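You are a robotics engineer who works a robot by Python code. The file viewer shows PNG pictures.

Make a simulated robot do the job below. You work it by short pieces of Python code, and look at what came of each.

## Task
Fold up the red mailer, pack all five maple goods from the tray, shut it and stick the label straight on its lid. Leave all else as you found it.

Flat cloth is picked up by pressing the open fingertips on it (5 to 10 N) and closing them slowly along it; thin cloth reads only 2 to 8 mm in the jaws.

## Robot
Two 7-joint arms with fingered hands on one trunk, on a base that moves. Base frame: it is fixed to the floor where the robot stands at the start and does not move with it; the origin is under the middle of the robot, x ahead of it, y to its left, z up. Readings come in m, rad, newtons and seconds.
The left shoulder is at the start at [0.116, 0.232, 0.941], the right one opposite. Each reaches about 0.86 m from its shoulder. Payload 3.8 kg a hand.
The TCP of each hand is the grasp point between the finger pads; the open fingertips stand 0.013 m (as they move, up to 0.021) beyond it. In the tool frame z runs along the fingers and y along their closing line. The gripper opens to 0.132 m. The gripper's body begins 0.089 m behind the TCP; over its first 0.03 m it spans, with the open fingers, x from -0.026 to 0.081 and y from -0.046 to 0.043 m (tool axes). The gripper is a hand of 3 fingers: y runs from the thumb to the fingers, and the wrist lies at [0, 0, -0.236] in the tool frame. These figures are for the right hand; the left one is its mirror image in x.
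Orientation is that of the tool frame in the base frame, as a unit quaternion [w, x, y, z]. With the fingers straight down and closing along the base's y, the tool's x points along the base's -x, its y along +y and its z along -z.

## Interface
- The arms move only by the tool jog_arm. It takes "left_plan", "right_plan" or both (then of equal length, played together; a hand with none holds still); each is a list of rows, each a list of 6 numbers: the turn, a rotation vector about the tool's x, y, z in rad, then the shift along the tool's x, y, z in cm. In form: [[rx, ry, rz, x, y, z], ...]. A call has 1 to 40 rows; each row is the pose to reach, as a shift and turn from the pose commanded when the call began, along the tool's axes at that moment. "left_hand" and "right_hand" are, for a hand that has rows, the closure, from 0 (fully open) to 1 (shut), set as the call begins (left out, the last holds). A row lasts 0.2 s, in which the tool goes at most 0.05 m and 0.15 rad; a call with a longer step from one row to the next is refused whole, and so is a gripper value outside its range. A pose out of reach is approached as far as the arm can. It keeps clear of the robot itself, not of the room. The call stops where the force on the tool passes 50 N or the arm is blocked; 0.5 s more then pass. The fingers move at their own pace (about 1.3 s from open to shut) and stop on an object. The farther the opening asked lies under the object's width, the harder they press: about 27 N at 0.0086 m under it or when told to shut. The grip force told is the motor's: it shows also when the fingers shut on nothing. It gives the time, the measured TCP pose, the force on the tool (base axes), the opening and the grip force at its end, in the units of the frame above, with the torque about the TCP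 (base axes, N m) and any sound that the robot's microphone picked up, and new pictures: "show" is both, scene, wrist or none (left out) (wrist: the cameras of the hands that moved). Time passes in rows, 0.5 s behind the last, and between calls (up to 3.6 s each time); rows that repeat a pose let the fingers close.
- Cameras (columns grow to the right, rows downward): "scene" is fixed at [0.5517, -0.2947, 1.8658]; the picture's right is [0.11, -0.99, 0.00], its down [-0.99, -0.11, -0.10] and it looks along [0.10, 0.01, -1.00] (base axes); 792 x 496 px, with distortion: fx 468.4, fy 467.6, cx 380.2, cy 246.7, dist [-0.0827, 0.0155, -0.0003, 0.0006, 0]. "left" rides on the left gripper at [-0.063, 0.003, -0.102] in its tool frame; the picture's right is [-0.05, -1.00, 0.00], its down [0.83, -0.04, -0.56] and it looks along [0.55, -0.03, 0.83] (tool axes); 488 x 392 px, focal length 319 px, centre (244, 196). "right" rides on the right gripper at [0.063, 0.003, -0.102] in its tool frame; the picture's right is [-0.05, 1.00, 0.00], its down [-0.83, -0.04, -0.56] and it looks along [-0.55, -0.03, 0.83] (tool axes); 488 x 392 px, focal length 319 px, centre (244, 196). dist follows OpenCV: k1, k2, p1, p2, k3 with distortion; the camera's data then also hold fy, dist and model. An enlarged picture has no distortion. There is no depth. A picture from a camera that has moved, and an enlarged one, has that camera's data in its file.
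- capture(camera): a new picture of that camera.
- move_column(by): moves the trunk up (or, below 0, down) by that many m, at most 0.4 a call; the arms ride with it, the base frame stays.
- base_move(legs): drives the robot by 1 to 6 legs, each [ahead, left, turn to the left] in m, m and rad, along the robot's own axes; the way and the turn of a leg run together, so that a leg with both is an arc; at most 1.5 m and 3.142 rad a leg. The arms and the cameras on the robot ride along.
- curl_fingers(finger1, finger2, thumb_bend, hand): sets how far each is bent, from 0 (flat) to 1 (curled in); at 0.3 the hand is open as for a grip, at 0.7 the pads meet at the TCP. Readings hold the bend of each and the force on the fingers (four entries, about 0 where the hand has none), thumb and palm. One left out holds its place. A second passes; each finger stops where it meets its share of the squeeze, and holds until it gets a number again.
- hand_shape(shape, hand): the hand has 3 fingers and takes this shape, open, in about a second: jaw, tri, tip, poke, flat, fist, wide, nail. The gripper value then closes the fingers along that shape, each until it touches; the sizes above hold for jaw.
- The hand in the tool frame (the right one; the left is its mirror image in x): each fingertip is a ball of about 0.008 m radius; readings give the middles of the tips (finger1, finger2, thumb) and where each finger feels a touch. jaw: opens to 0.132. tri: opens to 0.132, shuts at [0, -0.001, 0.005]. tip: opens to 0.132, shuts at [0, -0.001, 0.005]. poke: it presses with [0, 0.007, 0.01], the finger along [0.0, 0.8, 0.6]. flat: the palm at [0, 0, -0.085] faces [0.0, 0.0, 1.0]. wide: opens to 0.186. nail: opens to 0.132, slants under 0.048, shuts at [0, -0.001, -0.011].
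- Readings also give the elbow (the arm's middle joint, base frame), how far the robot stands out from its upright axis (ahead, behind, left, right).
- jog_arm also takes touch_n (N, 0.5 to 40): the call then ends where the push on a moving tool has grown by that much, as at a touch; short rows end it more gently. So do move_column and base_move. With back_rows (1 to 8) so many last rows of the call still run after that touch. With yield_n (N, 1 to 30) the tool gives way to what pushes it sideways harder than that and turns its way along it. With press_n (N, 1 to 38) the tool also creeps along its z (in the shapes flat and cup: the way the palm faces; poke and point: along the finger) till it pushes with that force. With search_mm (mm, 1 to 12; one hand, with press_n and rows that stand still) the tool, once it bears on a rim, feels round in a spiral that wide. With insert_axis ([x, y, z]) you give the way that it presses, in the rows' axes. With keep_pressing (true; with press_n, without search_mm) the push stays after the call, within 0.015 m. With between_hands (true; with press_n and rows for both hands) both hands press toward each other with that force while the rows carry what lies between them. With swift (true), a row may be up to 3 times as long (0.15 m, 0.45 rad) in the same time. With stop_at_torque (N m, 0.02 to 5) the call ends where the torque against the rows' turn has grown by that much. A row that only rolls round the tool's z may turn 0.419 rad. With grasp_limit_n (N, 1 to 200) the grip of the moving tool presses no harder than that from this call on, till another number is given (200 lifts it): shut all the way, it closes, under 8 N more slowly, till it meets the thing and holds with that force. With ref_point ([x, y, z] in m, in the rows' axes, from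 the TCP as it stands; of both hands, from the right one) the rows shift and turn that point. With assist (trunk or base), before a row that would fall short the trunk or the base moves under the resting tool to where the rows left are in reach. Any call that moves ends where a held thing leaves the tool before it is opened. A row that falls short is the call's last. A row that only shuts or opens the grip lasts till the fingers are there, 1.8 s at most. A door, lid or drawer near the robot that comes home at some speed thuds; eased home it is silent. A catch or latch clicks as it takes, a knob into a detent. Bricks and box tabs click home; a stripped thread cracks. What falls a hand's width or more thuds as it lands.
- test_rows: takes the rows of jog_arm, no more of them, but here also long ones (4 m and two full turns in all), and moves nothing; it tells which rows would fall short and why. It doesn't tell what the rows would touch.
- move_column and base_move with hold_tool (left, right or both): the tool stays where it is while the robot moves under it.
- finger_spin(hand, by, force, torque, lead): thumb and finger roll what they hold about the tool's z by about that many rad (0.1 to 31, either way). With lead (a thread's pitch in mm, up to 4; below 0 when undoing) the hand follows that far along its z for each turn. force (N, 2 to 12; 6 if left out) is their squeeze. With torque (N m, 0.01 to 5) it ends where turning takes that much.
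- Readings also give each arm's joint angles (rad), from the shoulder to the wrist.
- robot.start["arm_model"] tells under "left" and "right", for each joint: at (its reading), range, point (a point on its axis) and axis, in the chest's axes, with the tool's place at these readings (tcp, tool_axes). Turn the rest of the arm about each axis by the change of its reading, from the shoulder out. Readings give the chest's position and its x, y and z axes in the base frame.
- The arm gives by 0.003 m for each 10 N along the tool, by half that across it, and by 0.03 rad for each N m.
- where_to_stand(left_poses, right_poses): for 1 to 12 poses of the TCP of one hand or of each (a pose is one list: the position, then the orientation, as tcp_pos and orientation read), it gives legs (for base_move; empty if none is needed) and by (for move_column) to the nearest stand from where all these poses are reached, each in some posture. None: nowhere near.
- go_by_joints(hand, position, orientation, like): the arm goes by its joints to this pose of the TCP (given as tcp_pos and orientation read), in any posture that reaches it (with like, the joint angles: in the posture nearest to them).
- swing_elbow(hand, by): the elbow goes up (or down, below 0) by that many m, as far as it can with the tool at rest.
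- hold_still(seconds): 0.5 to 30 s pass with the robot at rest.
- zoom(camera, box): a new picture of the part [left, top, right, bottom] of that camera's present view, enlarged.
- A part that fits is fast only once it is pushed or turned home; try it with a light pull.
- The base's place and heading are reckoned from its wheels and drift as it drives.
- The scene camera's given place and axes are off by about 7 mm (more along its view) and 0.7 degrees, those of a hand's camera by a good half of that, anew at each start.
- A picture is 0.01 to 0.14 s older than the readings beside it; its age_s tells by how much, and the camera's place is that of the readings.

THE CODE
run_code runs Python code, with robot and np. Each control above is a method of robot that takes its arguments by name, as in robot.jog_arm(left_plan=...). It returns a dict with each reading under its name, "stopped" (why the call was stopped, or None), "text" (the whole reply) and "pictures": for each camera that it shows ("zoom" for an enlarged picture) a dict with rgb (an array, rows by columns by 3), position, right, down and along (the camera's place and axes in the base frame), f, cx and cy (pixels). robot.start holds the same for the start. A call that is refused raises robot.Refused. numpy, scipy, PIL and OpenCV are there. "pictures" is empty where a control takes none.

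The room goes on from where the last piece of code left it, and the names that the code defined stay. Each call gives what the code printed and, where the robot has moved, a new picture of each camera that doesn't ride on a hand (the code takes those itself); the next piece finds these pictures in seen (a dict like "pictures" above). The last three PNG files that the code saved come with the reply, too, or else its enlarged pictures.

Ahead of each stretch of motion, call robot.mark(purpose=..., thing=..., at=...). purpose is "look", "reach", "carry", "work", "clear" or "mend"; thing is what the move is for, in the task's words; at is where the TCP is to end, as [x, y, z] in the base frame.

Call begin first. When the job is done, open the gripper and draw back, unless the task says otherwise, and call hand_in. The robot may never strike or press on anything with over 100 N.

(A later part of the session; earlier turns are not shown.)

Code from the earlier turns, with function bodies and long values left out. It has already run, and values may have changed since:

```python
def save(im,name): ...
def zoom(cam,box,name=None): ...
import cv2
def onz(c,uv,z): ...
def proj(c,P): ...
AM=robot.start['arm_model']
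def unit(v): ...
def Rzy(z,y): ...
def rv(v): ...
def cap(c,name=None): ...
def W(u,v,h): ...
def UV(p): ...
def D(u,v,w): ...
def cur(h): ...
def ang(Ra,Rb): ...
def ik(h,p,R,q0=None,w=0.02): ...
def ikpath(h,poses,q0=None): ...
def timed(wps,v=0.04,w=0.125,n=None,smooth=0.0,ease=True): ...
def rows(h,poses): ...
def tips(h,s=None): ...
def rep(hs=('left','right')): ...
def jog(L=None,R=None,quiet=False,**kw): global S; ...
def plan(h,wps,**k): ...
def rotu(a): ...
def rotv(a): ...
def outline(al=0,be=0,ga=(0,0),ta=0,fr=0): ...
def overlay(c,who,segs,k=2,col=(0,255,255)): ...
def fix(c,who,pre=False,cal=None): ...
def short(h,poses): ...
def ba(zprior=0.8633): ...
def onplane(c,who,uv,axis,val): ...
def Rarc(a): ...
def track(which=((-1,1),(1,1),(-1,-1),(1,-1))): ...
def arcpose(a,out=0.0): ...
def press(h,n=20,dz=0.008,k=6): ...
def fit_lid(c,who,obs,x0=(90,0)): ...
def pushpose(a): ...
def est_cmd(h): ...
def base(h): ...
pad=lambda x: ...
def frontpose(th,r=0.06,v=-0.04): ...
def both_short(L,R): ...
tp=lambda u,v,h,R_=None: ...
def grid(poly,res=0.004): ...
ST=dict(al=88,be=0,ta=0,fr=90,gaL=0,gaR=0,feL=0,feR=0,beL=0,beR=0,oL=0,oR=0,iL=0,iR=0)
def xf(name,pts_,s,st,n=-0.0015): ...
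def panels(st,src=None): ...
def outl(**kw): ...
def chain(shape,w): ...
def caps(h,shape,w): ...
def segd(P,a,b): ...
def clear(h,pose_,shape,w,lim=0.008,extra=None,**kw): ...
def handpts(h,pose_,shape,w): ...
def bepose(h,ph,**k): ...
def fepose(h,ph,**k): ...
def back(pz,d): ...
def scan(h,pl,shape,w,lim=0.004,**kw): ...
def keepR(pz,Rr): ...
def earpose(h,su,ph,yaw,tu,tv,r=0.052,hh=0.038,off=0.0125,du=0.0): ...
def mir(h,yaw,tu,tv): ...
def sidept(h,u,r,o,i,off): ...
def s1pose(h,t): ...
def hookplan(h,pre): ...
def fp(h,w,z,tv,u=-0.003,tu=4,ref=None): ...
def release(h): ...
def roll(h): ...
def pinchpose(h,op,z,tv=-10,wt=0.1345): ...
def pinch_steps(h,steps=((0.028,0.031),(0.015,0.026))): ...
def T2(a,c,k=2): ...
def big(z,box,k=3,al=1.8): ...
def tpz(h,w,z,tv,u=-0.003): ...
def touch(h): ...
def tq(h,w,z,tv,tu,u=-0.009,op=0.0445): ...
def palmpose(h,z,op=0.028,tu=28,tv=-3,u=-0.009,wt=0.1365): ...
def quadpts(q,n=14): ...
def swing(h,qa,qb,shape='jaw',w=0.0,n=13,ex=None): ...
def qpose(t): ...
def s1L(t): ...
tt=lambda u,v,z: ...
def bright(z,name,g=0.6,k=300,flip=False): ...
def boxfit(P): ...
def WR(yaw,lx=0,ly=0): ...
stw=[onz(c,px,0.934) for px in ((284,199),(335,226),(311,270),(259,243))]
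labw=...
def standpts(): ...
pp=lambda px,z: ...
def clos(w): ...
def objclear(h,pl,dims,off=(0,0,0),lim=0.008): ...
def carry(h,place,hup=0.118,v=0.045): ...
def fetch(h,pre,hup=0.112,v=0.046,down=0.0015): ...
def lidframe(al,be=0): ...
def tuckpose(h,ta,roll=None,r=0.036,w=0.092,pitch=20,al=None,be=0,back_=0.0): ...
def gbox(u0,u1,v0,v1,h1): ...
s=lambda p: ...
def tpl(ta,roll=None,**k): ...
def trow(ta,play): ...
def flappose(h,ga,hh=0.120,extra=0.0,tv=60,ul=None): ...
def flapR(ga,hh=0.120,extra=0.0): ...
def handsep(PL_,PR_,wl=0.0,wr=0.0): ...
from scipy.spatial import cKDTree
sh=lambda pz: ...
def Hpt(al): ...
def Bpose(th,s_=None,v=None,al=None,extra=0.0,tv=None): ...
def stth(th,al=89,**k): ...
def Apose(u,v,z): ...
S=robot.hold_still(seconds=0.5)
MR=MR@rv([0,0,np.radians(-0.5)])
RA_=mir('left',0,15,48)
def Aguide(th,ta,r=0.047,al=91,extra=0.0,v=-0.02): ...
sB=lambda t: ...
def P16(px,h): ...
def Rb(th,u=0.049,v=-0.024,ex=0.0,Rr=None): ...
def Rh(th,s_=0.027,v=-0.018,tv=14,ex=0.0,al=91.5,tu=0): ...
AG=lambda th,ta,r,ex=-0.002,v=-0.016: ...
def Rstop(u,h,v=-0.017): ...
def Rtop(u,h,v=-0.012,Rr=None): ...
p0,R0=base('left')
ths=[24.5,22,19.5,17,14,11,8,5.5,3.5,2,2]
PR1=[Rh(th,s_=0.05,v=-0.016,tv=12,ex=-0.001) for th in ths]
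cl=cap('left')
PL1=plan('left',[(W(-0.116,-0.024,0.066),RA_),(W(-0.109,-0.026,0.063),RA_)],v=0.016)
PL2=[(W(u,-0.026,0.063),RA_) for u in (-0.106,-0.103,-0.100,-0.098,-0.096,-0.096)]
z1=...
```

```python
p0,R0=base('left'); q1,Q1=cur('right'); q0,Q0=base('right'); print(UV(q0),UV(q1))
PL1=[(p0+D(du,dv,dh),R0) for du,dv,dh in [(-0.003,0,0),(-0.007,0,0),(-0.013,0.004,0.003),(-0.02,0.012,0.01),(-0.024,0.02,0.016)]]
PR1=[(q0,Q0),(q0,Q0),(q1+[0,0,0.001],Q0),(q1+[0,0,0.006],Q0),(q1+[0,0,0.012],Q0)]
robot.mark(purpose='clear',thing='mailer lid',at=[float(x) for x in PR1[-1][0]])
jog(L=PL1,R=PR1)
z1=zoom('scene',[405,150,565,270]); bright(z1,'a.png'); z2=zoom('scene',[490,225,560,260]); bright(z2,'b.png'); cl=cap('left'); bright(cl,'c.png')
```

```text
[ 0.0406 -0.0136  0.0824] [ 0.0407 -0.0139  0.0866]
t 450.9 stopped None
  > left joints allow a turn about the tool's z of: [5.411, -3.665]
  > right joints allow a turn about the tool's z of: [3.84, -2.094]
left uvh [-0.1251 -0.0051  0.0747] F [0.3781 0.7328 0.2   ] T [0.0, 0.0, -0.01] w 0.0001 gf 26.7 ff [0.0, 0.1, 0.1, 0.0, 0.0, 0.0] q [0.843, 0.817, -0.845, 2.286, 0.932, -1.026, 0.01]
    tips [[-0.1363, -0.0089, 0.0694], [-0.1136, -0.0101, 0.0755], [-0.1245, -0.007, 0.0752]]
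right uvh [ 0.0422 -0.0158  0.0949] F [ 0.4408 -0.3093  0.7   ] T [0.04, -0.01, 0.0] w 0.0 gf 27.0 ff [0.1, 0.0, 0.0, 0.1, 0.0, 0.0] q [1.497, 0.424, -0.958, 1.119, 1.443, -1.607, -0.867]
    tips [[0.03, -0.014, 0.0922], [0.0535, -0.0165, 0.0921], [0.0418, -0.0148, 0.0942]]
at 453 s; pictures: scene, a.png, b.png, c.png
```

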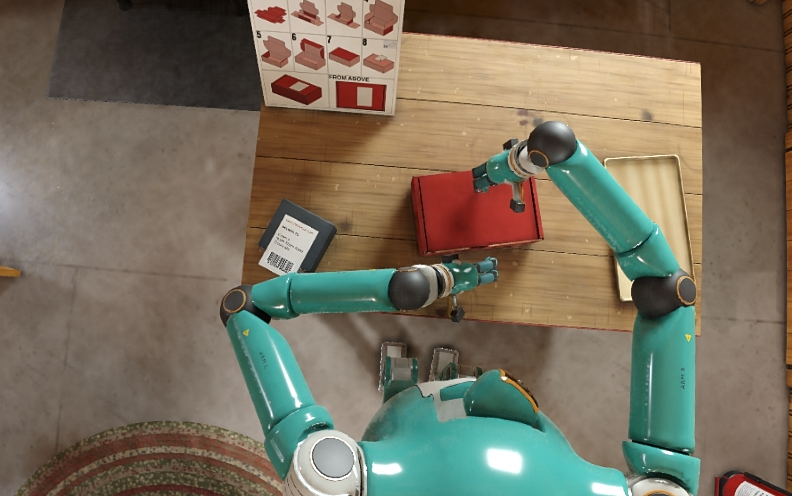

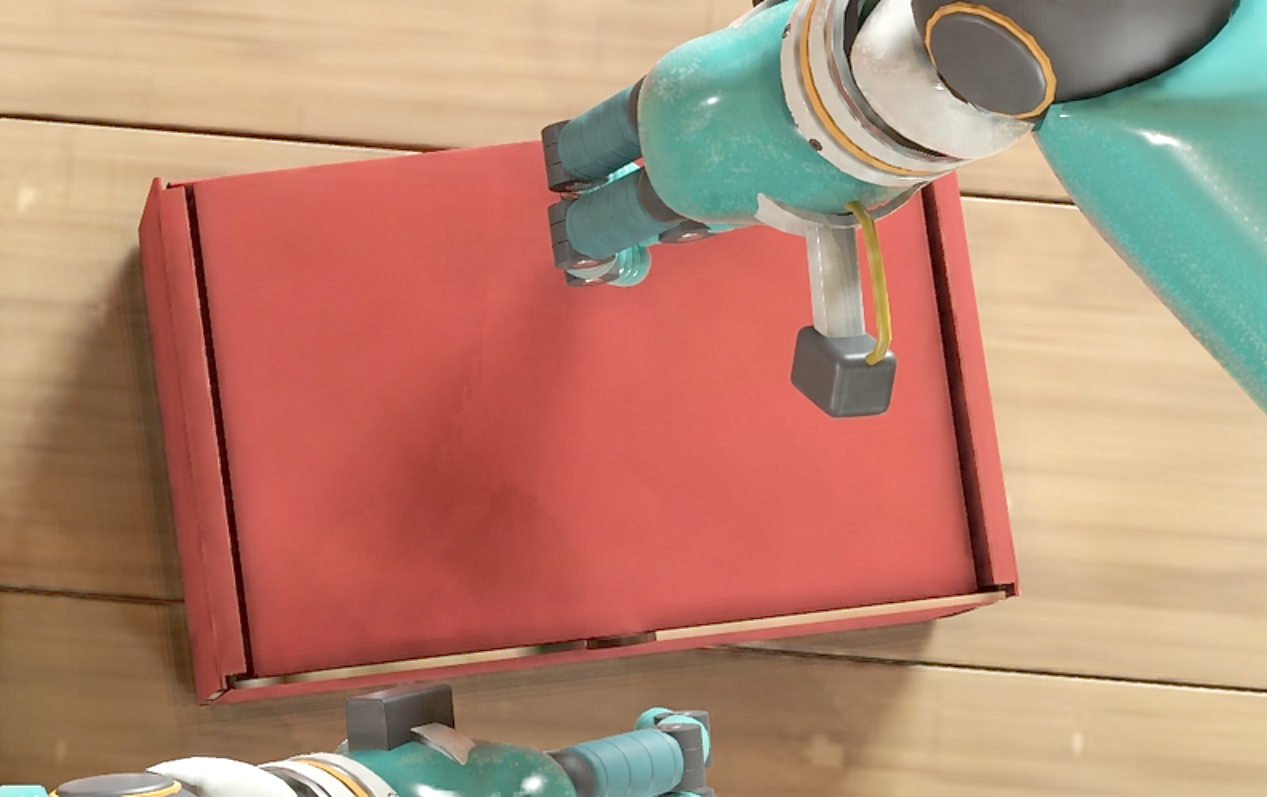

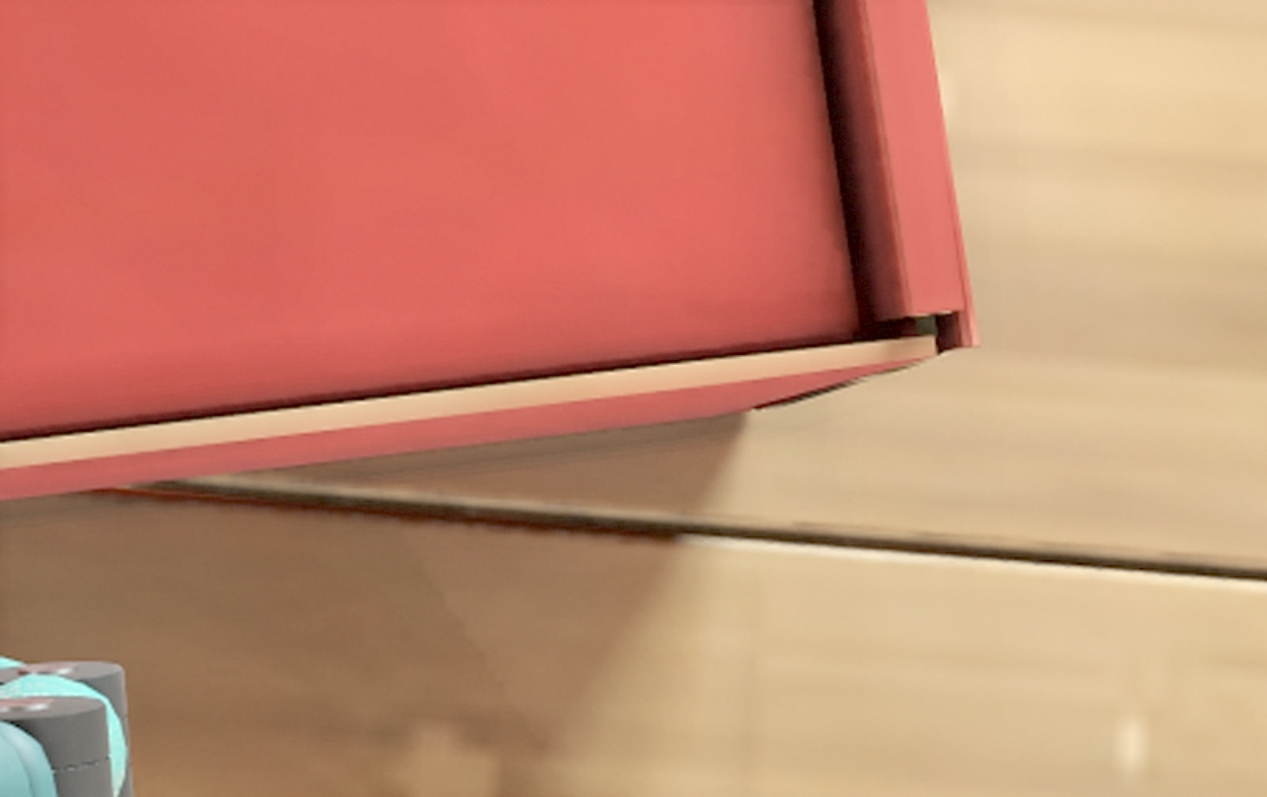

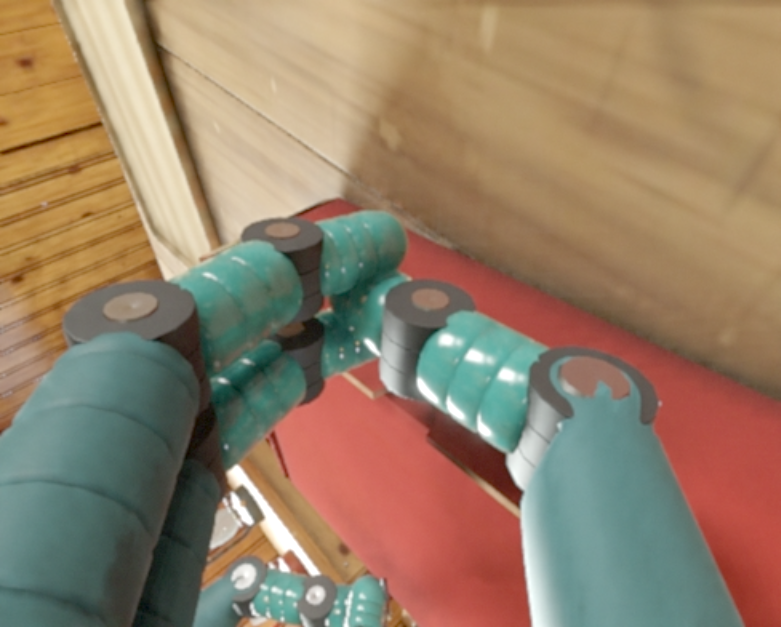

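```python
za=zoom('scene',[322,10,412,120]); bright(za,'a.png',g=0.8,k=280)
zb=zoom('scene',[245,192,345,288]); bright(zb,'b.png',g=0.7,k=280)
print(labw); print(stw)
```

```text
[array([ 0.6956, -0.0923,  0.936 ]), array([ 0.6681, -0.1634,  0.936 ]), array([ 0.5619, -0.1217,  0.936 ]), array([ 0.5895, -0.0504,  0.936 ])]
[array([ 0.7272, -0.084 ,  0.934 ]), array([ 0.6835, -0.1945,  0.934 ]), array([ 0.5896, -0.1574,  0.934 ]), array([ 0.6318, -0.0455,  0.934 ])]
at 456 s; pictures: a.png, b.png
```

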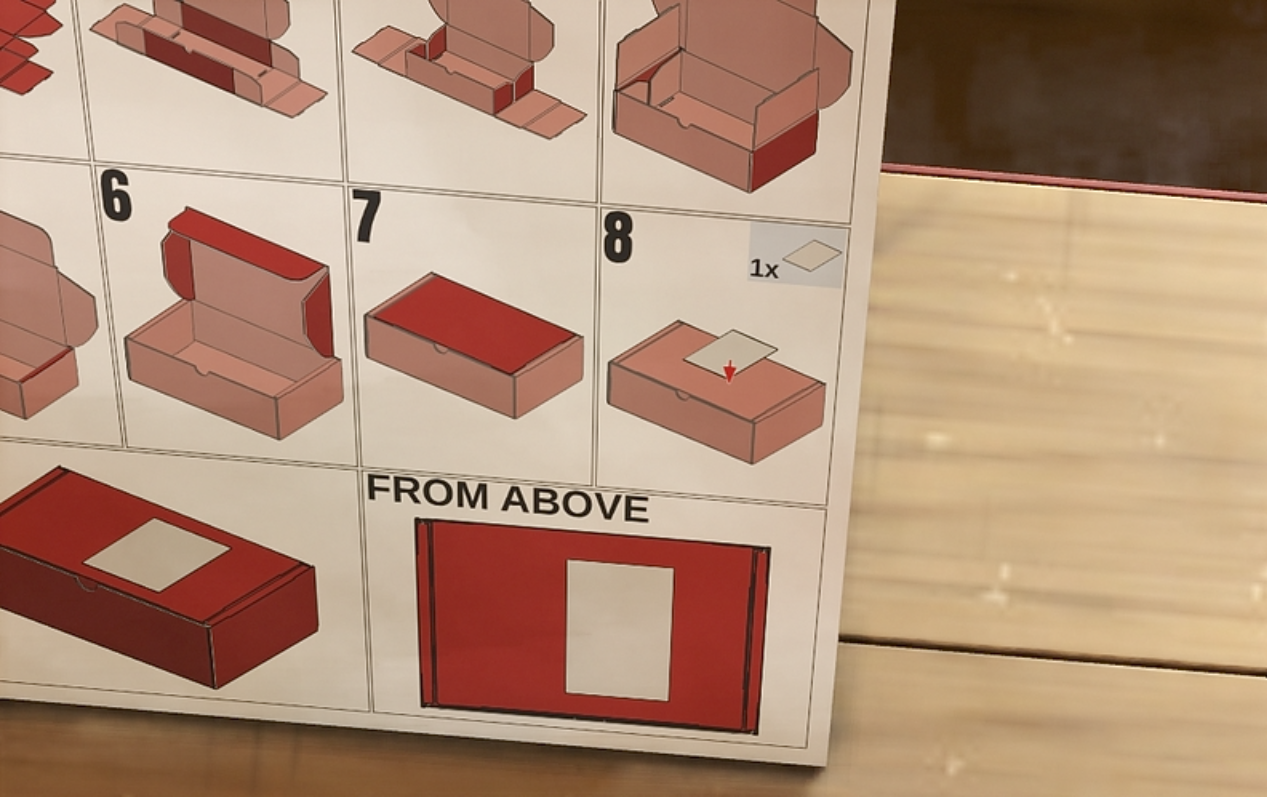

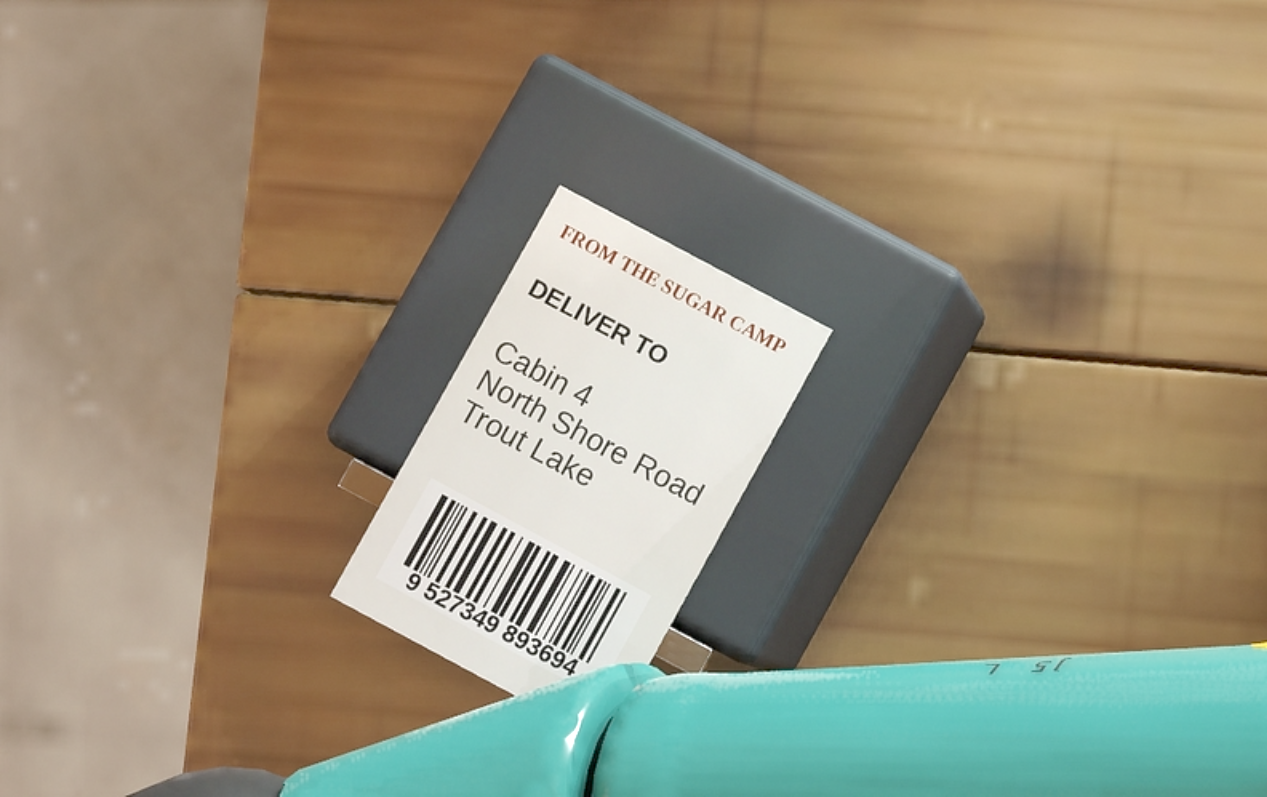

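```python
cz=fix(zb,'scene')
def PW(px,z): return onz(cz,(np.array(px)+0.5)/1.6-0.5,z)
LZ=0.936
TL,TR,BL=PW((560,184),LZ),PW((833,331),LZ),PW((330,596),LZ); print(TL,TR,BL,np.linalg.norm(TL-TR),np.linalg.norm(TL-BL))
la=unit(TL-BL); lb=unit(TL-TR); print('axis',np.degrees(np.arctan2(la[1],la[0])),np.degrees(np.arctan2(lb[1],lb[0]))-90)
for px in [(353,458),(338,485),(712,649),(700,672),(330,440)]:
    P=PW(px,LZ-0.001); print(px,((P-BL)@la).round(4),((P-BL)@lb).round(4))
print(chain('jaw',0.0),chain('jaw',0.02),chain('jaw',0.04))
print(AM['left']['range'])
LN=(np.array(labw[2])+np.array(labw[3]))/2; LYAW=-21.2
def RL(yaw,pitch=0,up=1):
    y,p=np.radians(yaw),np.radians(pitch); z=np.array([np.cos(y)*np.cos(p),np.sin(y)*np.cos(p),-np.sin(p)]); n=np.array([np.cos(y)*np.sin(p),np.sin(y)*np.sin(p),np.cos(p)])
    return Rzy(z,up*n)
ld=np.array([np.cos(np.radians(LYAW)),np.sin(np.radians(LYAW)),0])
MY=np.degrees(np.arctan2(MR[1,0],MR[0,0])); print(MY)
q0=np.array(S['left_joint angles']); print(q0)
for upv in (1,-1):
  for dl in (15,0,-15,-30,-45):
    Rk=RL(LYAW+dl,0,upv); pk=LN+ld*0.014-Rk[:,2]*0.004
    Rpl=MR@rv([0,np.radians(15),0])@RL(dl,0,upv); ppl=W(-0.04,-0.02,0.074+0.026)
    a=ik('left',pk,Rk,q0); b=ik('left',ppl,Rpl,a[0])
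    print(upv,dl,'pick',a[0].round(2),a[1:3],a[3].round(2),'| place',b[0].round(2),b[1:3],b[3].round(2))
```

```text
[ 0.6965 -0.0924  0.936 ] [ 0.6679 -0.1635  0.936 ] [ 0.5897 -0.0503  0.936 ] 0.07667496995554779 0.11474309329179853
axis -21.527422781262263 -21.880431393201576
(353, 458) 0.0319 0.0121
(338, 485) 0.0245 0.012
(712, 649) 0.0322 -0.0878
(700, 672) 0.0259 -0.0879
(330, 440) 0.0332 0.0192
[(0.006500000000000001, 0.004), (0.0205, -0.017), (0.04, -0.046), (0.029, -0.095)] [(0.016803030303030306, 0.004), (0.028378787878787882, -0.017), (0.043939393939393945, -0.046), (0.029, -0.095)] [(0.027106060606060606, 0.004), (0.03625757575757576, -0.017), (0.04787878787878788, -0.046), (0.029, -0.095)]
[[-1.15192, 2.96706], [-0.40143, 2.56563], [-2.56563, 2.56563], [0.03491, 2.51327], [-2.86234, 2.86234], [-2.00713, 2.00713], [-3.00197, 3.00197]]
13.254831674792745
[ 0.843  0.817 -0.845  2.286  0.932 -1.026  0.01 ]
1 15 pick [-0.71  0.71  0.18  2.24  0.74  0.21 -0.03] (0.0, 0.0) [ 0.06 -0.05  1.02] | place [ 0.53 -0.29 -0.83  1.64 -1.25 -1.7   1.01] (0.0, 0.0) [ 0.39 -0.38  0.9 ]
1 0 pick [-0.75  1.09  0.11  2.07  0.63  0.53  0.27] (0.0, 0.0) [0.11 0.02 1.1 ] | place [ 0.34 -0.22 -0.81  1.89 -1.14 -1.4   0.87] (0.0, 0.0) [ 0.34 -0.35  0.88]
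1 -15 pick [-0.66  1.46 -0.11  1.88  0.68  0.9   0.36] (0.0, 0.0) [0.2  0.07 1.16] | place [ 0.19 -0.17 -0.73  2.07 -0.88 -1.1   0.67] (0.0, 0.0) [ 0.3  -0.33  0.86]
1 -30 pick [ 0.16  1.73 -1.12  1.7   0.75  1.28  0.36] (0.0, 0.0) [0.3  0.07 1.2 ] | place [ 0.24  0.06 -0.67  2.19 -0.48 -1.    0.62] (0.0, 0.0) [ 0.33 -0.25  0.86]
1 -45 pick [ 0.31  1.64 -1.13  1.48  0.45  1.43  0.6 ] (0.0, 0.0) [0.32 0.07 1.17] | place [ 0.4   0.43 -0.72  2.22 -0.18 -0.83  0.83] (0.0, 0.0) [ 0.38 -0.15  0.89]
-1 15 pick [ 0.15  1.72 -1.32  2.28 -1.46 -1.35 -0.56] (0.0, 0.0) [0.3  0.07 1.2 ] | place [ 0.64 -0.2  -0.9   1.65 -1.12 -1.83 -2.08] (0.0, 0.0) [ 0.42 -0.36  0.91]
-1 0 pick [ 0.21  1.79 -1.37  2.12 -1.74 -1.26 -0.26] (0.0, 0.0) [0.3  0.07 1.22] | place [ 0.64  0.01 -0.99  1.9  -0.89 -1.74 -2.06] (0.0, 0.0) [ 0.44 -0.3   0.9 ]
-1 -15 pick [ 0.31  1.8  -1.41  1.92 -2.05 -1.24  0.04] (0.0, 0.0) [0.31 0.07 1.22] | place [ 0.85  0.33 -1.19  2.1  -0.54 -1.72 -1.79] (0.0, 0.0) [ 0.5  -0.21  0.95]
-1 -30 pick [ 0.5   1.75 -1.51  1.71 -2.34 -1.33  0.31] (0.0, 0.0) [0.32 0.07 1.21] | place [ 1.18  0.63 -1.52  2.22 -0.34 -1.55 -1.35] (0.0, 0.0) [ 0.57 -0.15  1.06]
-1 -45 pick [-0.23  1.28 -0.11  1.45 -0.1   1.35 -2.08] (0.0, 0.0) [0.24 0.06 1.08] | place [ 0.41  0.45 -0.73  2.22 -0.19 -0.83 -2.28] (0.0, 0.0) [ 0.39 -0.14  0.89]
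at 456 s; pictures: none, as the robot has not moved
```

```python
LYAW=-21.7; ld=np.array([np.cos(np.radians(LYAW)),np.sin(np.radians(LYAW)),0]); lw=np.array([-ld[1],ld[0],0])
LL,LW=0.1145,0.0765
LC=(TR+BL)/2; LN=LC-ld*LL/2; print(LC,LN)
DL=-15
Rk=RL(LYAW+DL,0); pk=LN+ld*0.011-Rk[:,2]*0.004
pre=(pk-Rk[:,2]*0.045,Rk)
P1=plan('left',[(np.array([0.605,-0.40,0.965]),RL(-64,28)),(np.array([0.555,-0.24,0.965]),RL(-55,12)),(np.array([0.520,-0.10,0.945]),RL(-41,2)),pre],v=0.045,smooth=0.02)
print(len(P1))
SP=np.array([W(*p) for p in standpts()]); tr=cKDTree(SP)
def dstand(pose,w=0.03):
    p,R=pose; out=[]
    for nm,a,b_,rr in caps('left','jaw',w):
        Q=np.linspace(p+R@a,p+R@b_,6); out.append((round(float(tr.query(Q)[0].min()-rr),3),nm))
    return min(out)
ST.update(ta=90,fr=91,al=91.5,be=88.5)
ip=ikpath('left',P1,q0)
for pz,i in zip(P1,ip): print(pz[0].round(3),dstand(pz),clear('left',pz,'jaw',0.03,lim=0.012),i[0].round(2),i[1],i[3].round(2))
print(short('left',P1))
Rpl=MR@rv([0,np.radians(15),0])@RL(DL,0); ppl=W(-0.045,-0.02,0.074+0.028)
P2=[(pk,Rk),(pk+[0,0,0.03],Rk),(np.array([0.66,-0.22,1.0]),RL(-30,5)),(np.array([0.71,-0.42,0.995]),RL(-10,12)),(ppl+[0,0,0.02],Rpl),(ppl,Rpl)]
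t=robot.test_rows(left_plan=rows('left',P1+P2)); print(t['text'][:700])
```

```text
[ 0.6288 -0.1069  0.936 ] [ 0.5756 -0.0857  0.936 ]
13
[ 0.629 -0.497  0.941] (0.18, 'wrist') {} [ 0.77  0.86 -0.78  2.33  0.95 -1.    0.01] 0.0 [ 0.48 -0.05  1.02]
[ 0.621 -0.465  0.949] (0.155, 'wrist') {} [ 0.61  0.94 -0.65  2.4   1.   -0.93 -0.02] 0.0 [ 0.43 -0.02  1.01]
[ 0.612 -0.429  0.958] (0.132, 'wrist') {} [ 0.41  1.   -0.47  2.44  1.09 -0.85 -0.08] 0.0 [0.38 0.   1.01]
[ 0.602 -0.392  0.965] (0.116, 'hand') {} [ 0.18  1.05 -0.28  2.47  1.24 -0.74 -0.2 ] 0.0 [0.32 0.02 1.01]
[ 0.59  -0.351  0.965] (0.091, 'conn') {} [-0.08  1.07 -0.09  2.46  1.45 -0.64 -0.46] 0.0 [0.26 0.03 1.02]
[ 0.577 -0.311  0.965] (0.07, 'conn') {} [-0.29  0.98  0.11  2.43  1.7  -0.68 -0.79] 0.0 [0.2  0.02 1.01]
[ 0.565 -0.271  0.965] (0.056, 'conn') {} [-0.42  0.82  0.28  2.37  1.9  -0.8  -1.04] 0.0 [ 0.15 -0.01  0.99]
[ 0.553 -0.231  0.964] (0.055, 'palm') {} [-0.48  0.67  0.41  2.29  2.02 -0.95 -1.19] 0.0 [ 0.12 -0.05  0.97]
[ 0.543 -0.19   0.958] (0.048, 'thd') {} [-0.49  0.54  0.53  2.21  2.08 -1.08 -1.27] 0.0 [ 0.1  -0.08  0.96]
[ 0.532 -0.15   0.952] (0.032, 'thd') {} [-0.48  0.43  0.65  2.12  2.11 -1.2  -1.33] 0.0 [ 0.1  -0.11  0.94]
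[ 0.523 -0.109  0.946] (0.031, 'thd') {} [-0.45  0.36  0.75  2.01  2.15 -1.3  -1.37] 0.0 [ 0.11 -0.12  0.93]
[ 0.536 -0.076  0.94 ] (0.033, 'f2d') {} [-0.37  0.34  0.81  1.9   2.13 -1.34 -1.38] 0.0 [ 0.13 -0.13  0.91]
[ 0.547 -0.061  0.936] (0.028, 'f2d') {} [-0.32  0.34  0.83  1.85  2.11 -1.35 -1.38] 0.0 [ 0.14 -0.12  0.91]
False
left hand would fall short: row 17 (row 17: joint 4, 5 at its end (1 is at the shoulder); short by 0.134 m and 0.244 rad; another posture of the arm reaches the last pose; with assist the robot looks for a place from which the rows are in reach)
left fingertips at the last pose, as now bent (base frame): [[0.721, -0.522, 0.961], [0.722, -0.498, 0.96], [0.719, -0.51, 0.963]]
at 459 s; pictures: scene
```

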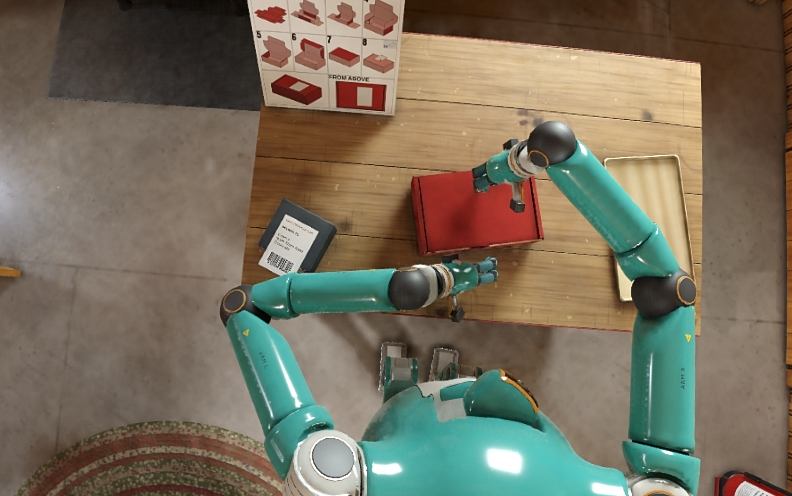

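```python
def trial(P,name):
    t=robot.test_rows(left_plan=rows('left',P))['text'].split('\n')[0]; print(name,len(P),t[:260])
P1s=P1[1::2]+[P1[-1]]
for nm,mid in [('A',[(np.array([0.62,-0.13,1.01]),RL(-42,18)),(np.array([0.68,-0.27,1.02]),RL(-42,28)),(np.array([0.72,-0.42,1.01]),RL(-25,26))]),
               ('B',[(np.array([0.64,-0.14,1.0]),RL(-38,12)),(np.array([0.71,-0.28,1.0]),RL(-32,22)),(np.array([0.735,-0.42,1.0]),RL(-16,22))]),
               ('C',[(np.array([0.62,-0.16,1.0]),RL(-45,12)),(np.array([0.65,-0.33,1.0]),RL(-50,22)),(np.array([0.69,-0.47,1.0]),RL(-32,22))])]:
    P2=timed([(pk,Rk),(pk+[0,0,0.03],Rk)]+mid+[(ppl+[0,0,0.025],Rpl),(ppl,Rpl)],v=0.045,smooth=0.02)
    trial(P1s+[(pk,Rk)]+P2,nm)
    ip2=ikpath('left',P2,ip[-1][0]); 
    for pz,i in list(zip(P2,ip2))[::3]: print('   ',pz[0].round(3),i[0].round(2),i[1],i[3].round(2))
```

```text
A 24 every row is in reach
    [ 0.583 -0.088  0.955] [-0.26  0.33  0.79  1.95  2.02 -1.27 -1.28] 0.0 [ 0.16 -0.13  0.9 ]
    [ 0.622 -0.135  1.01 ] [-0.2   0.66  0.69  2.18  1.77 -1.19 -0.76] 0.0 [ 0.2  -0.04  0.94]
    [ 0.673 -0.253  1.019] [ 0.06  0.84  0.3   2.38  1.3  -1.09 -0.18] 0.0 [ 0.29 -0.01  0.97]
    [ 0.709 -0.377  1.013] [ 0.39  0.53 -0.21  2.49  0.48 -1.36  0.32] 0.0 [ 0.39 -0.1   0.91]
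    [ 0.718 -0.466  0.998] [ 0.39  0.12 -0.62  2.35 -0.36 -1.39  0.5 ] 0.0 [ 0.38 -0.24  0.87]
    [ 0.716 -0.51   0.962] [ 0.41  0.04 -0.87  2.1  -0.81 -1.36  0.9 ] 0.0 [ 0.37 -0.27  0.87]
B 22 every row is in reach
    [ 0.583 -0.088  0.955] [-0.26  0.33  0.79  1.94  2.02 -1.27 -1.28] 0.0 [ 0.16 -0.13  0.9 ]
    [ 0.653 -0.167  1.   ] [-0.14  0.53  0.58  2.24  1.57 -1.08 -0.69] 0.0 [ 0.21 -0.07  0.91]
    [ 0.709 -0.28   1.   ] [ 0.13  0.5   0.18  2.41  0.87 -1.16 -0.12] 0.0 [ 0.3  -0.09  0.9 ]
    [ 0.732 -0.405  1.   ] [ 0.32  0.13 -0.32  2.41 -0.02 -1.35  0.2 ] 0.0 [ 0.36 -0.23  0.87]
    [ 0.716 -0.509  0.981] [ 0.39 -0.01 -0.82  2.13 -0.8  -1.36  0.8 ] 0.0 [ 0.37 -0.29  0.87]
C 24 left hand would fall short: row 20 (row 20: the arm would meet the robot's body; short by 0.01 m and 0.122 rad; another posture of the arm reaches the last pose; with assist the robot looks for a place from which the rows are in reach)
    [ 0.583 -0.088  0.956] [-0.26  0.33  0.79  1.95  2.02 -1.27 -1.27] 0.0 [ 0.16 -0.13  0.9 ]
    [ 0.625 -0.191  1.   ] [-0.17  0.56  0.57  2.24  1.72 -1.15 -0.8 ] 0.0 [ 0.2  -0.07  0.92]
    [ 0.649 -0.322  1.   ] [ 0.05  0.64  0.17  2.44  1.24 -1.09 -0.32] 0.0 [ 0.28 -0.05  0.92]
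    [ 0.685 -0.451  1.   ] [ 0.23  0.03 -0.26  2.48  0.27 -1.37 -0.11] 0.0 [ 0.33 -0.25  0.86]
    [ 0.705 -0.493  0.993] [ 0.29  0.   -0.66  2.32 -0.46 -1.26  0.43] 0.0 [ 0.34 -0.27  0.86]
    [ 0.716 -0.51   0.962] [ 0.39  0.03 -0.86  2.1  -0.82 -1.35  0.88] 0.0 [ 0.37 -0.27  0.87]
at 464 s; pictures: scene
```

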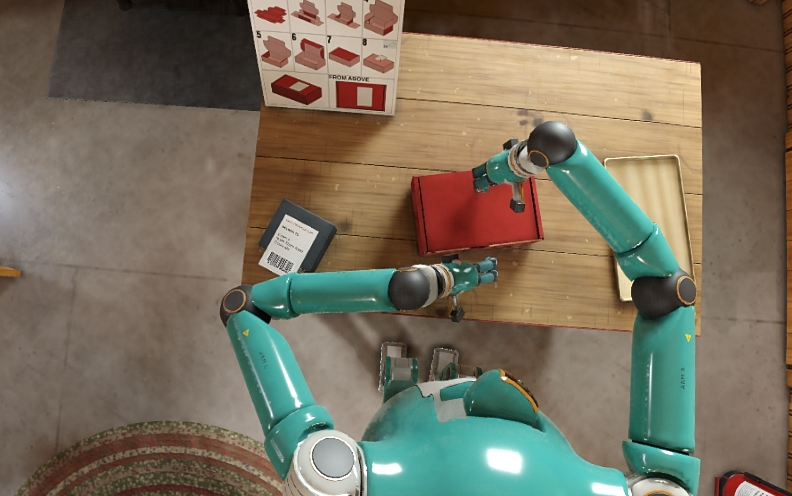

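```python
PR1=plan('right',[Rtop(0.05,0.115,v=-0.025),Rtop(0.075,0.13,v=-0.06)],v=0.02,smooth=0.01)
if not both_short(P1,PR1):
    robot.mark(purpose='reach',thing='label',at=[float(x) for x in pk])
    jog(L=P1,R=PR1,left_hand=clos(0.03))
    print(S['left_elbow'],cur('left')[0],pre[0])
    zb=zoom('scene',[235,192,345,298]); bright(zb,'a.png',g=0.7,k=280)
    cl=cap('left'); bright(cl,'b.png',g=0.7,k=280)
    zl=zoom('left',[144,60,344,260]); bright(zl,'c.png',g=0.7,k=280)
```

```text
t 469.7 stopped None
  > left joints allow a turn about the tool's z of: [1.745, -4.887]
  > right joints allow a turn about the tool's z of: [4.014, -1.92]
left uvh [-0.1077  0.4561  0.0739] F [-0.2462  0.2635  0.5   ] T [-0.01, 0.01, 0.01] w 0.0298 gf 0.0 ff [0.1, 0.1, 0.0, 0.0, 0.0, 0.0] q [-0.545, 0.625, 0.562, 1.836, 2.489, -1.056, -1.672]
    tips [[-0.1136, 0.4449, 0.0963], [-0.0959, 0.4601, 0.0968], [-0.105, 0.4522, 0.0499]]
right uvh [ 0.0753 -0.062   0.1276] F [-0.2864 -0.3435  0.8   ] T [-0.02, -0.02, 0.04] w 0.0 gf 27.2 ff [0.1, 0.1, 0.0, 0.0, 0.1, 0.1] q [1.602, 0.422, -0.937, 0.86, 1.478, -1.665, -1.063]
    tips [[0.0631, -0.0603, 0.1241], [0.0865, -0.0628, 0.1247], [0.0748, -0.062, 0.1262]]
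[0.0964, -0.0591, 0.9808] [ 0.5458 -0.0607  0.9342] [ 0.5466 -0.0605  0.936 ]
at 472 s; pictures: scene, a.png, b.png, c.png
```

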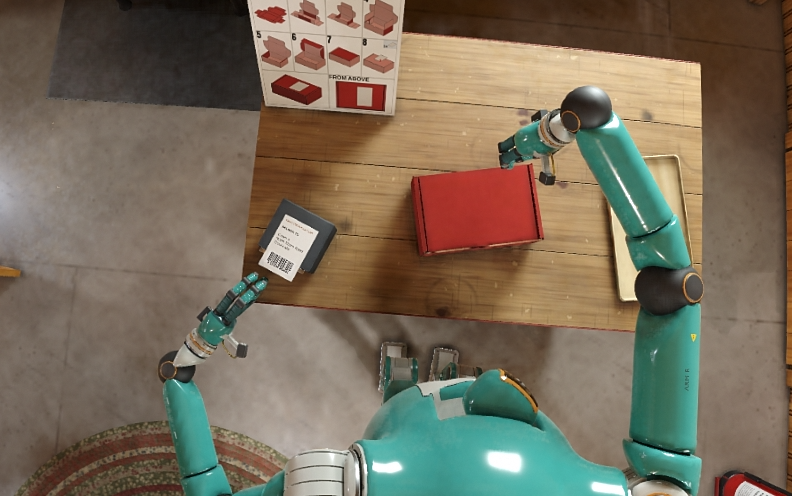

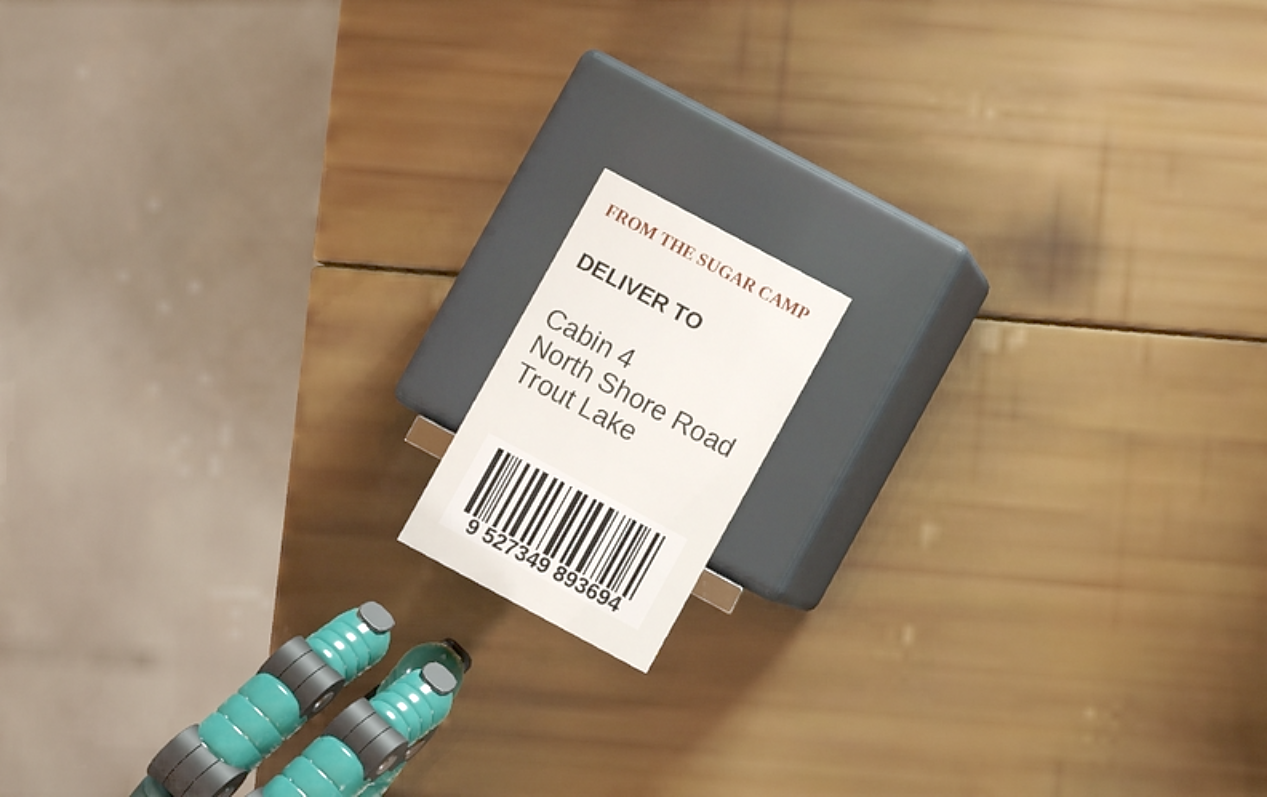

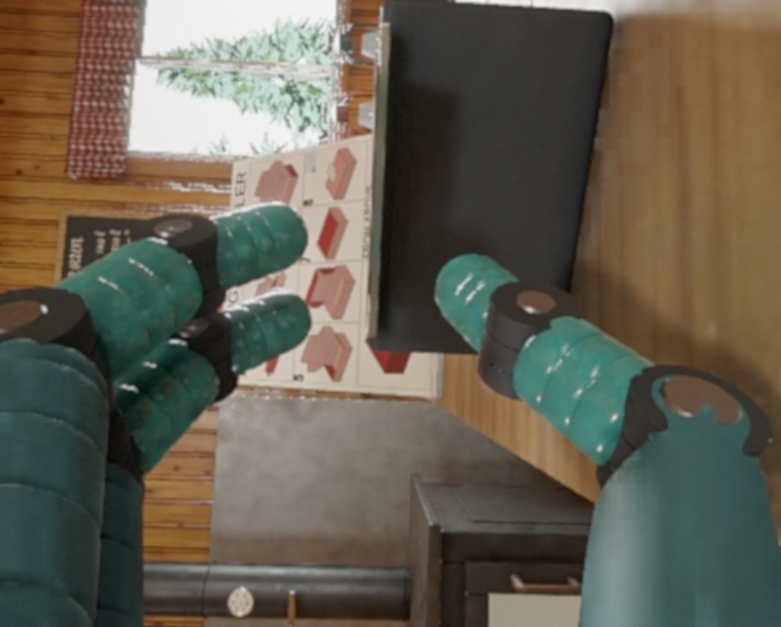

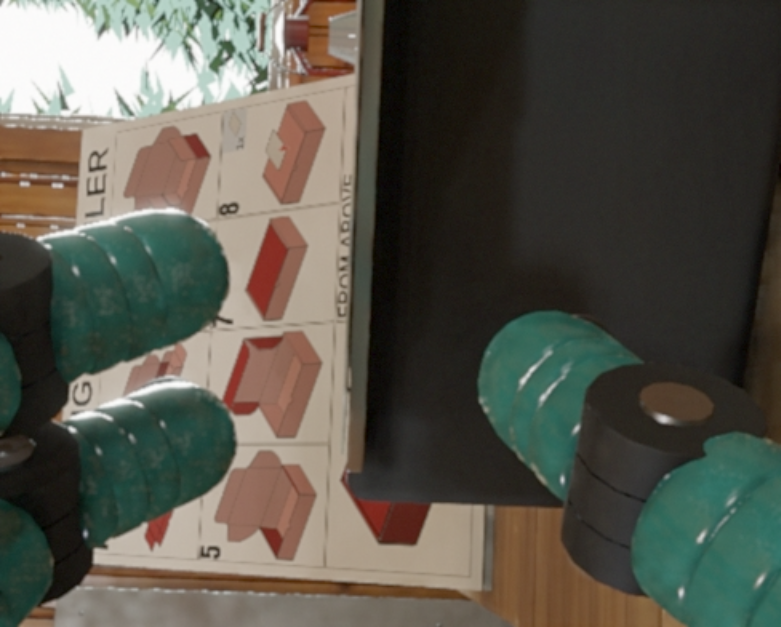

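```python
cz=fix(zb,'scene'); T=tips('left')
print(((proj(cz,T)+0.5)*1.6-0.5).round(1), T.round(4))
im=cv2.resize(np.ascontiguousarray(zb['rgb']),None,fx=1.6,fy=1.6,interpolation=cv2.INTER_CUBIC)
for t in T:
    c_=(proj(cz,t[None])[0]+0.5)*1.6-0.5; r_=0.0085*cz['f']*1.6/np.dot(t-cz['position'],cz['along']); cv2.circle(im,tuple(int(round(x)) for x in c_),int(round(r_)),(255,0,0),1,cv2.LINE_AA)
save(cv2.resize(im[540:780,280:560],None,fx=3,fy=3),'a.png')
Lc=[PW(p,LZ) for p in [(604,168),(852,298),(647,673),(397,540)]]; print(np.round(Lc,4)); print(boxfit([p[:2] for p in Lc]))
cc=fix(zl,'left')
for z in (0.934,0.936,0.938):
    pts=np.array([[p[0],p[1],z] for p in Lc]+[[LN[0],LN[1],z]]); print(z,((proj(cc,pts)+0.5)*1.6-0.5).round(0).tolist())
print('tips',((proj(cc,T)+0.5)*1.6-0.5).round(0).tolist())
z5=zoom('left',[205,10,275,220]); bright(z5,'b.png',g=0.5,k=300)
print(MR.T@cur('left')[1], np.degrees(ang(cur('left')[1],Rk)))
```

```text
[[437.7 723. ]
 [372.8 662.8]
 [449.5 697. ]] [[ 0.5427 -0.0729  0.9566]
 [ 0.5564 -0.054   0.9571]
 [ 0.5493 -0.0638  0.9102]]
[[ 0.6962 -0.0921  0.936 ]
 [ 0.6685 -0.1635  0.936 ]
 [ 0.5618 -0.1216  0.936 ]
 [ 0.5897 -0.0502  0.936 ]]
{'c': array([ 0.629 , -0.1068]), 'L': np.float64(0.11452363259531928), 'Wd': np.float64(0.07658148869445837), 'a': np.float64(-21.372442847351298)}
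0.934 [[358.0, 325.0], [369.0, 20.0], [367.0, -37.0], [349.0, 483.0], [357.0, 245.0]]
0.936 [[351.0, 325.0], [361.0, 19.0], [353.0, -37.0], [336.0, 482.0], [344.0, 245.0]]
0.938 [[343.0, 324.0], [353.0, 19.0], [338.0, -38.0], [324.0, 482.0], [330.0, 244.0]]
tips [[156.0, 281.0], [166.0, 448.0], [544.0, 381.0]]
[[ 0.7678  0.0003  0.6406]
 [ 0.6406 -0.0014 -0.7678]
 [ 0.0006  1.     -0.0013]] 0.22149395694927662
at 474 s; pictures: a.png, b.png
```

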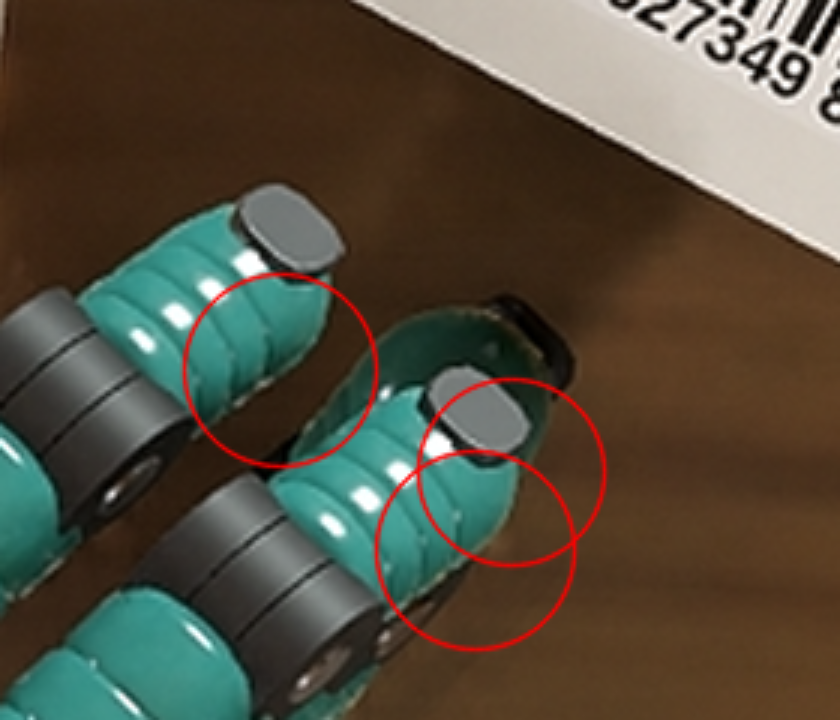

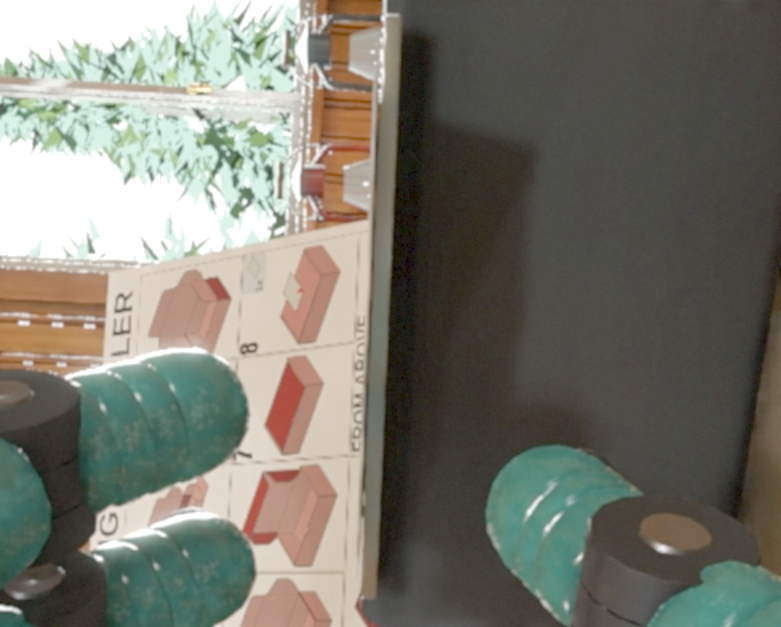

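```python
e1=PW((280+240/3,540+285/3),T[1][2])-T[1]; e2=PW((280+455/3,540+397/3),T[2][2])-T[2]; e0=PW((280+432/3,540+467/3),T[0][2])-T[0]
print(e0,e1,e2); EO=(e0+e1+e2)/3
c5=fix(z5,'left')
lip=[PW(p,0.935) for p in [(404,437),(735,613)]]
for e in (0*EO,EO):
    pts=np.array([p-e for p in lip]+[np.array([p[0],p[1],0.935])-e for p in Lc]); print(((proj(c5,pts)+0.5)*1.6-0.5).round(0).tolist())
```

```text
[0.0067 0.0046 0.    ] [0.0068 0.0044 0.    ] [0.0062 0.0059 0.    ]
[[359.0, 619.0], [379.0, 47.0], [369.0, 459.0], [379.0, 168.0], [374.0, 114.0], [357.0, 609.0]]
[[359.0, 594.0], [380.0, -8.0], [369.0, 437.0], [380.0, 137.0], [376.0, 55.0], [358.0, 579.0]]
at 474 s; pictures: none, as the robot has not moved
```

```python
LNa=LN-0.85*EO; pk=LNa+ld*0.012-Rk[:,2]*0.004; pk[2]=0.9378
PL1=plan('left',[(pk,Rk)],v=0.016); print(len(PL1),pk)
if not short('left',PL1):
    jog(L=PL1); print(cur('left')[0])
    zb=zoom('scene',[235,192,345,298]); bright(zb,'a.png',g=0.7,k=280)
    zl=zoom('left',[144,40,344,260]); bright(zl,'c.png',g=0.6,k=290)
```

```text
4 [ 0.578  -0.092   0.9378]
t 477.0 stopped None
  > left joints allow a turn about the tool's z of: [1.745, -4.887]
left uvh [-0.0829  0.4172  0.076 ] F [ 0.1203  0.0744 -0.4   ] T [-0.01, -0.01, -0.01] w 0.0298 gf 0.1 ff [0.0, 0.0, 0.0, 0.0, 0.1, 0.0] q [-0.49, 0.625, 0.489, 1.918, 2.416, -0.929, -1.614]
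    tips [[-0.0887, 0.406, 0.0984], [-0.0711, 0.4213, 0.0989], [-0.0802, 0.4134, 0.052]]
[ 0.5789 -0.0928  0.9363]
at 478 s; pictures: scene, a.png, c.png
```

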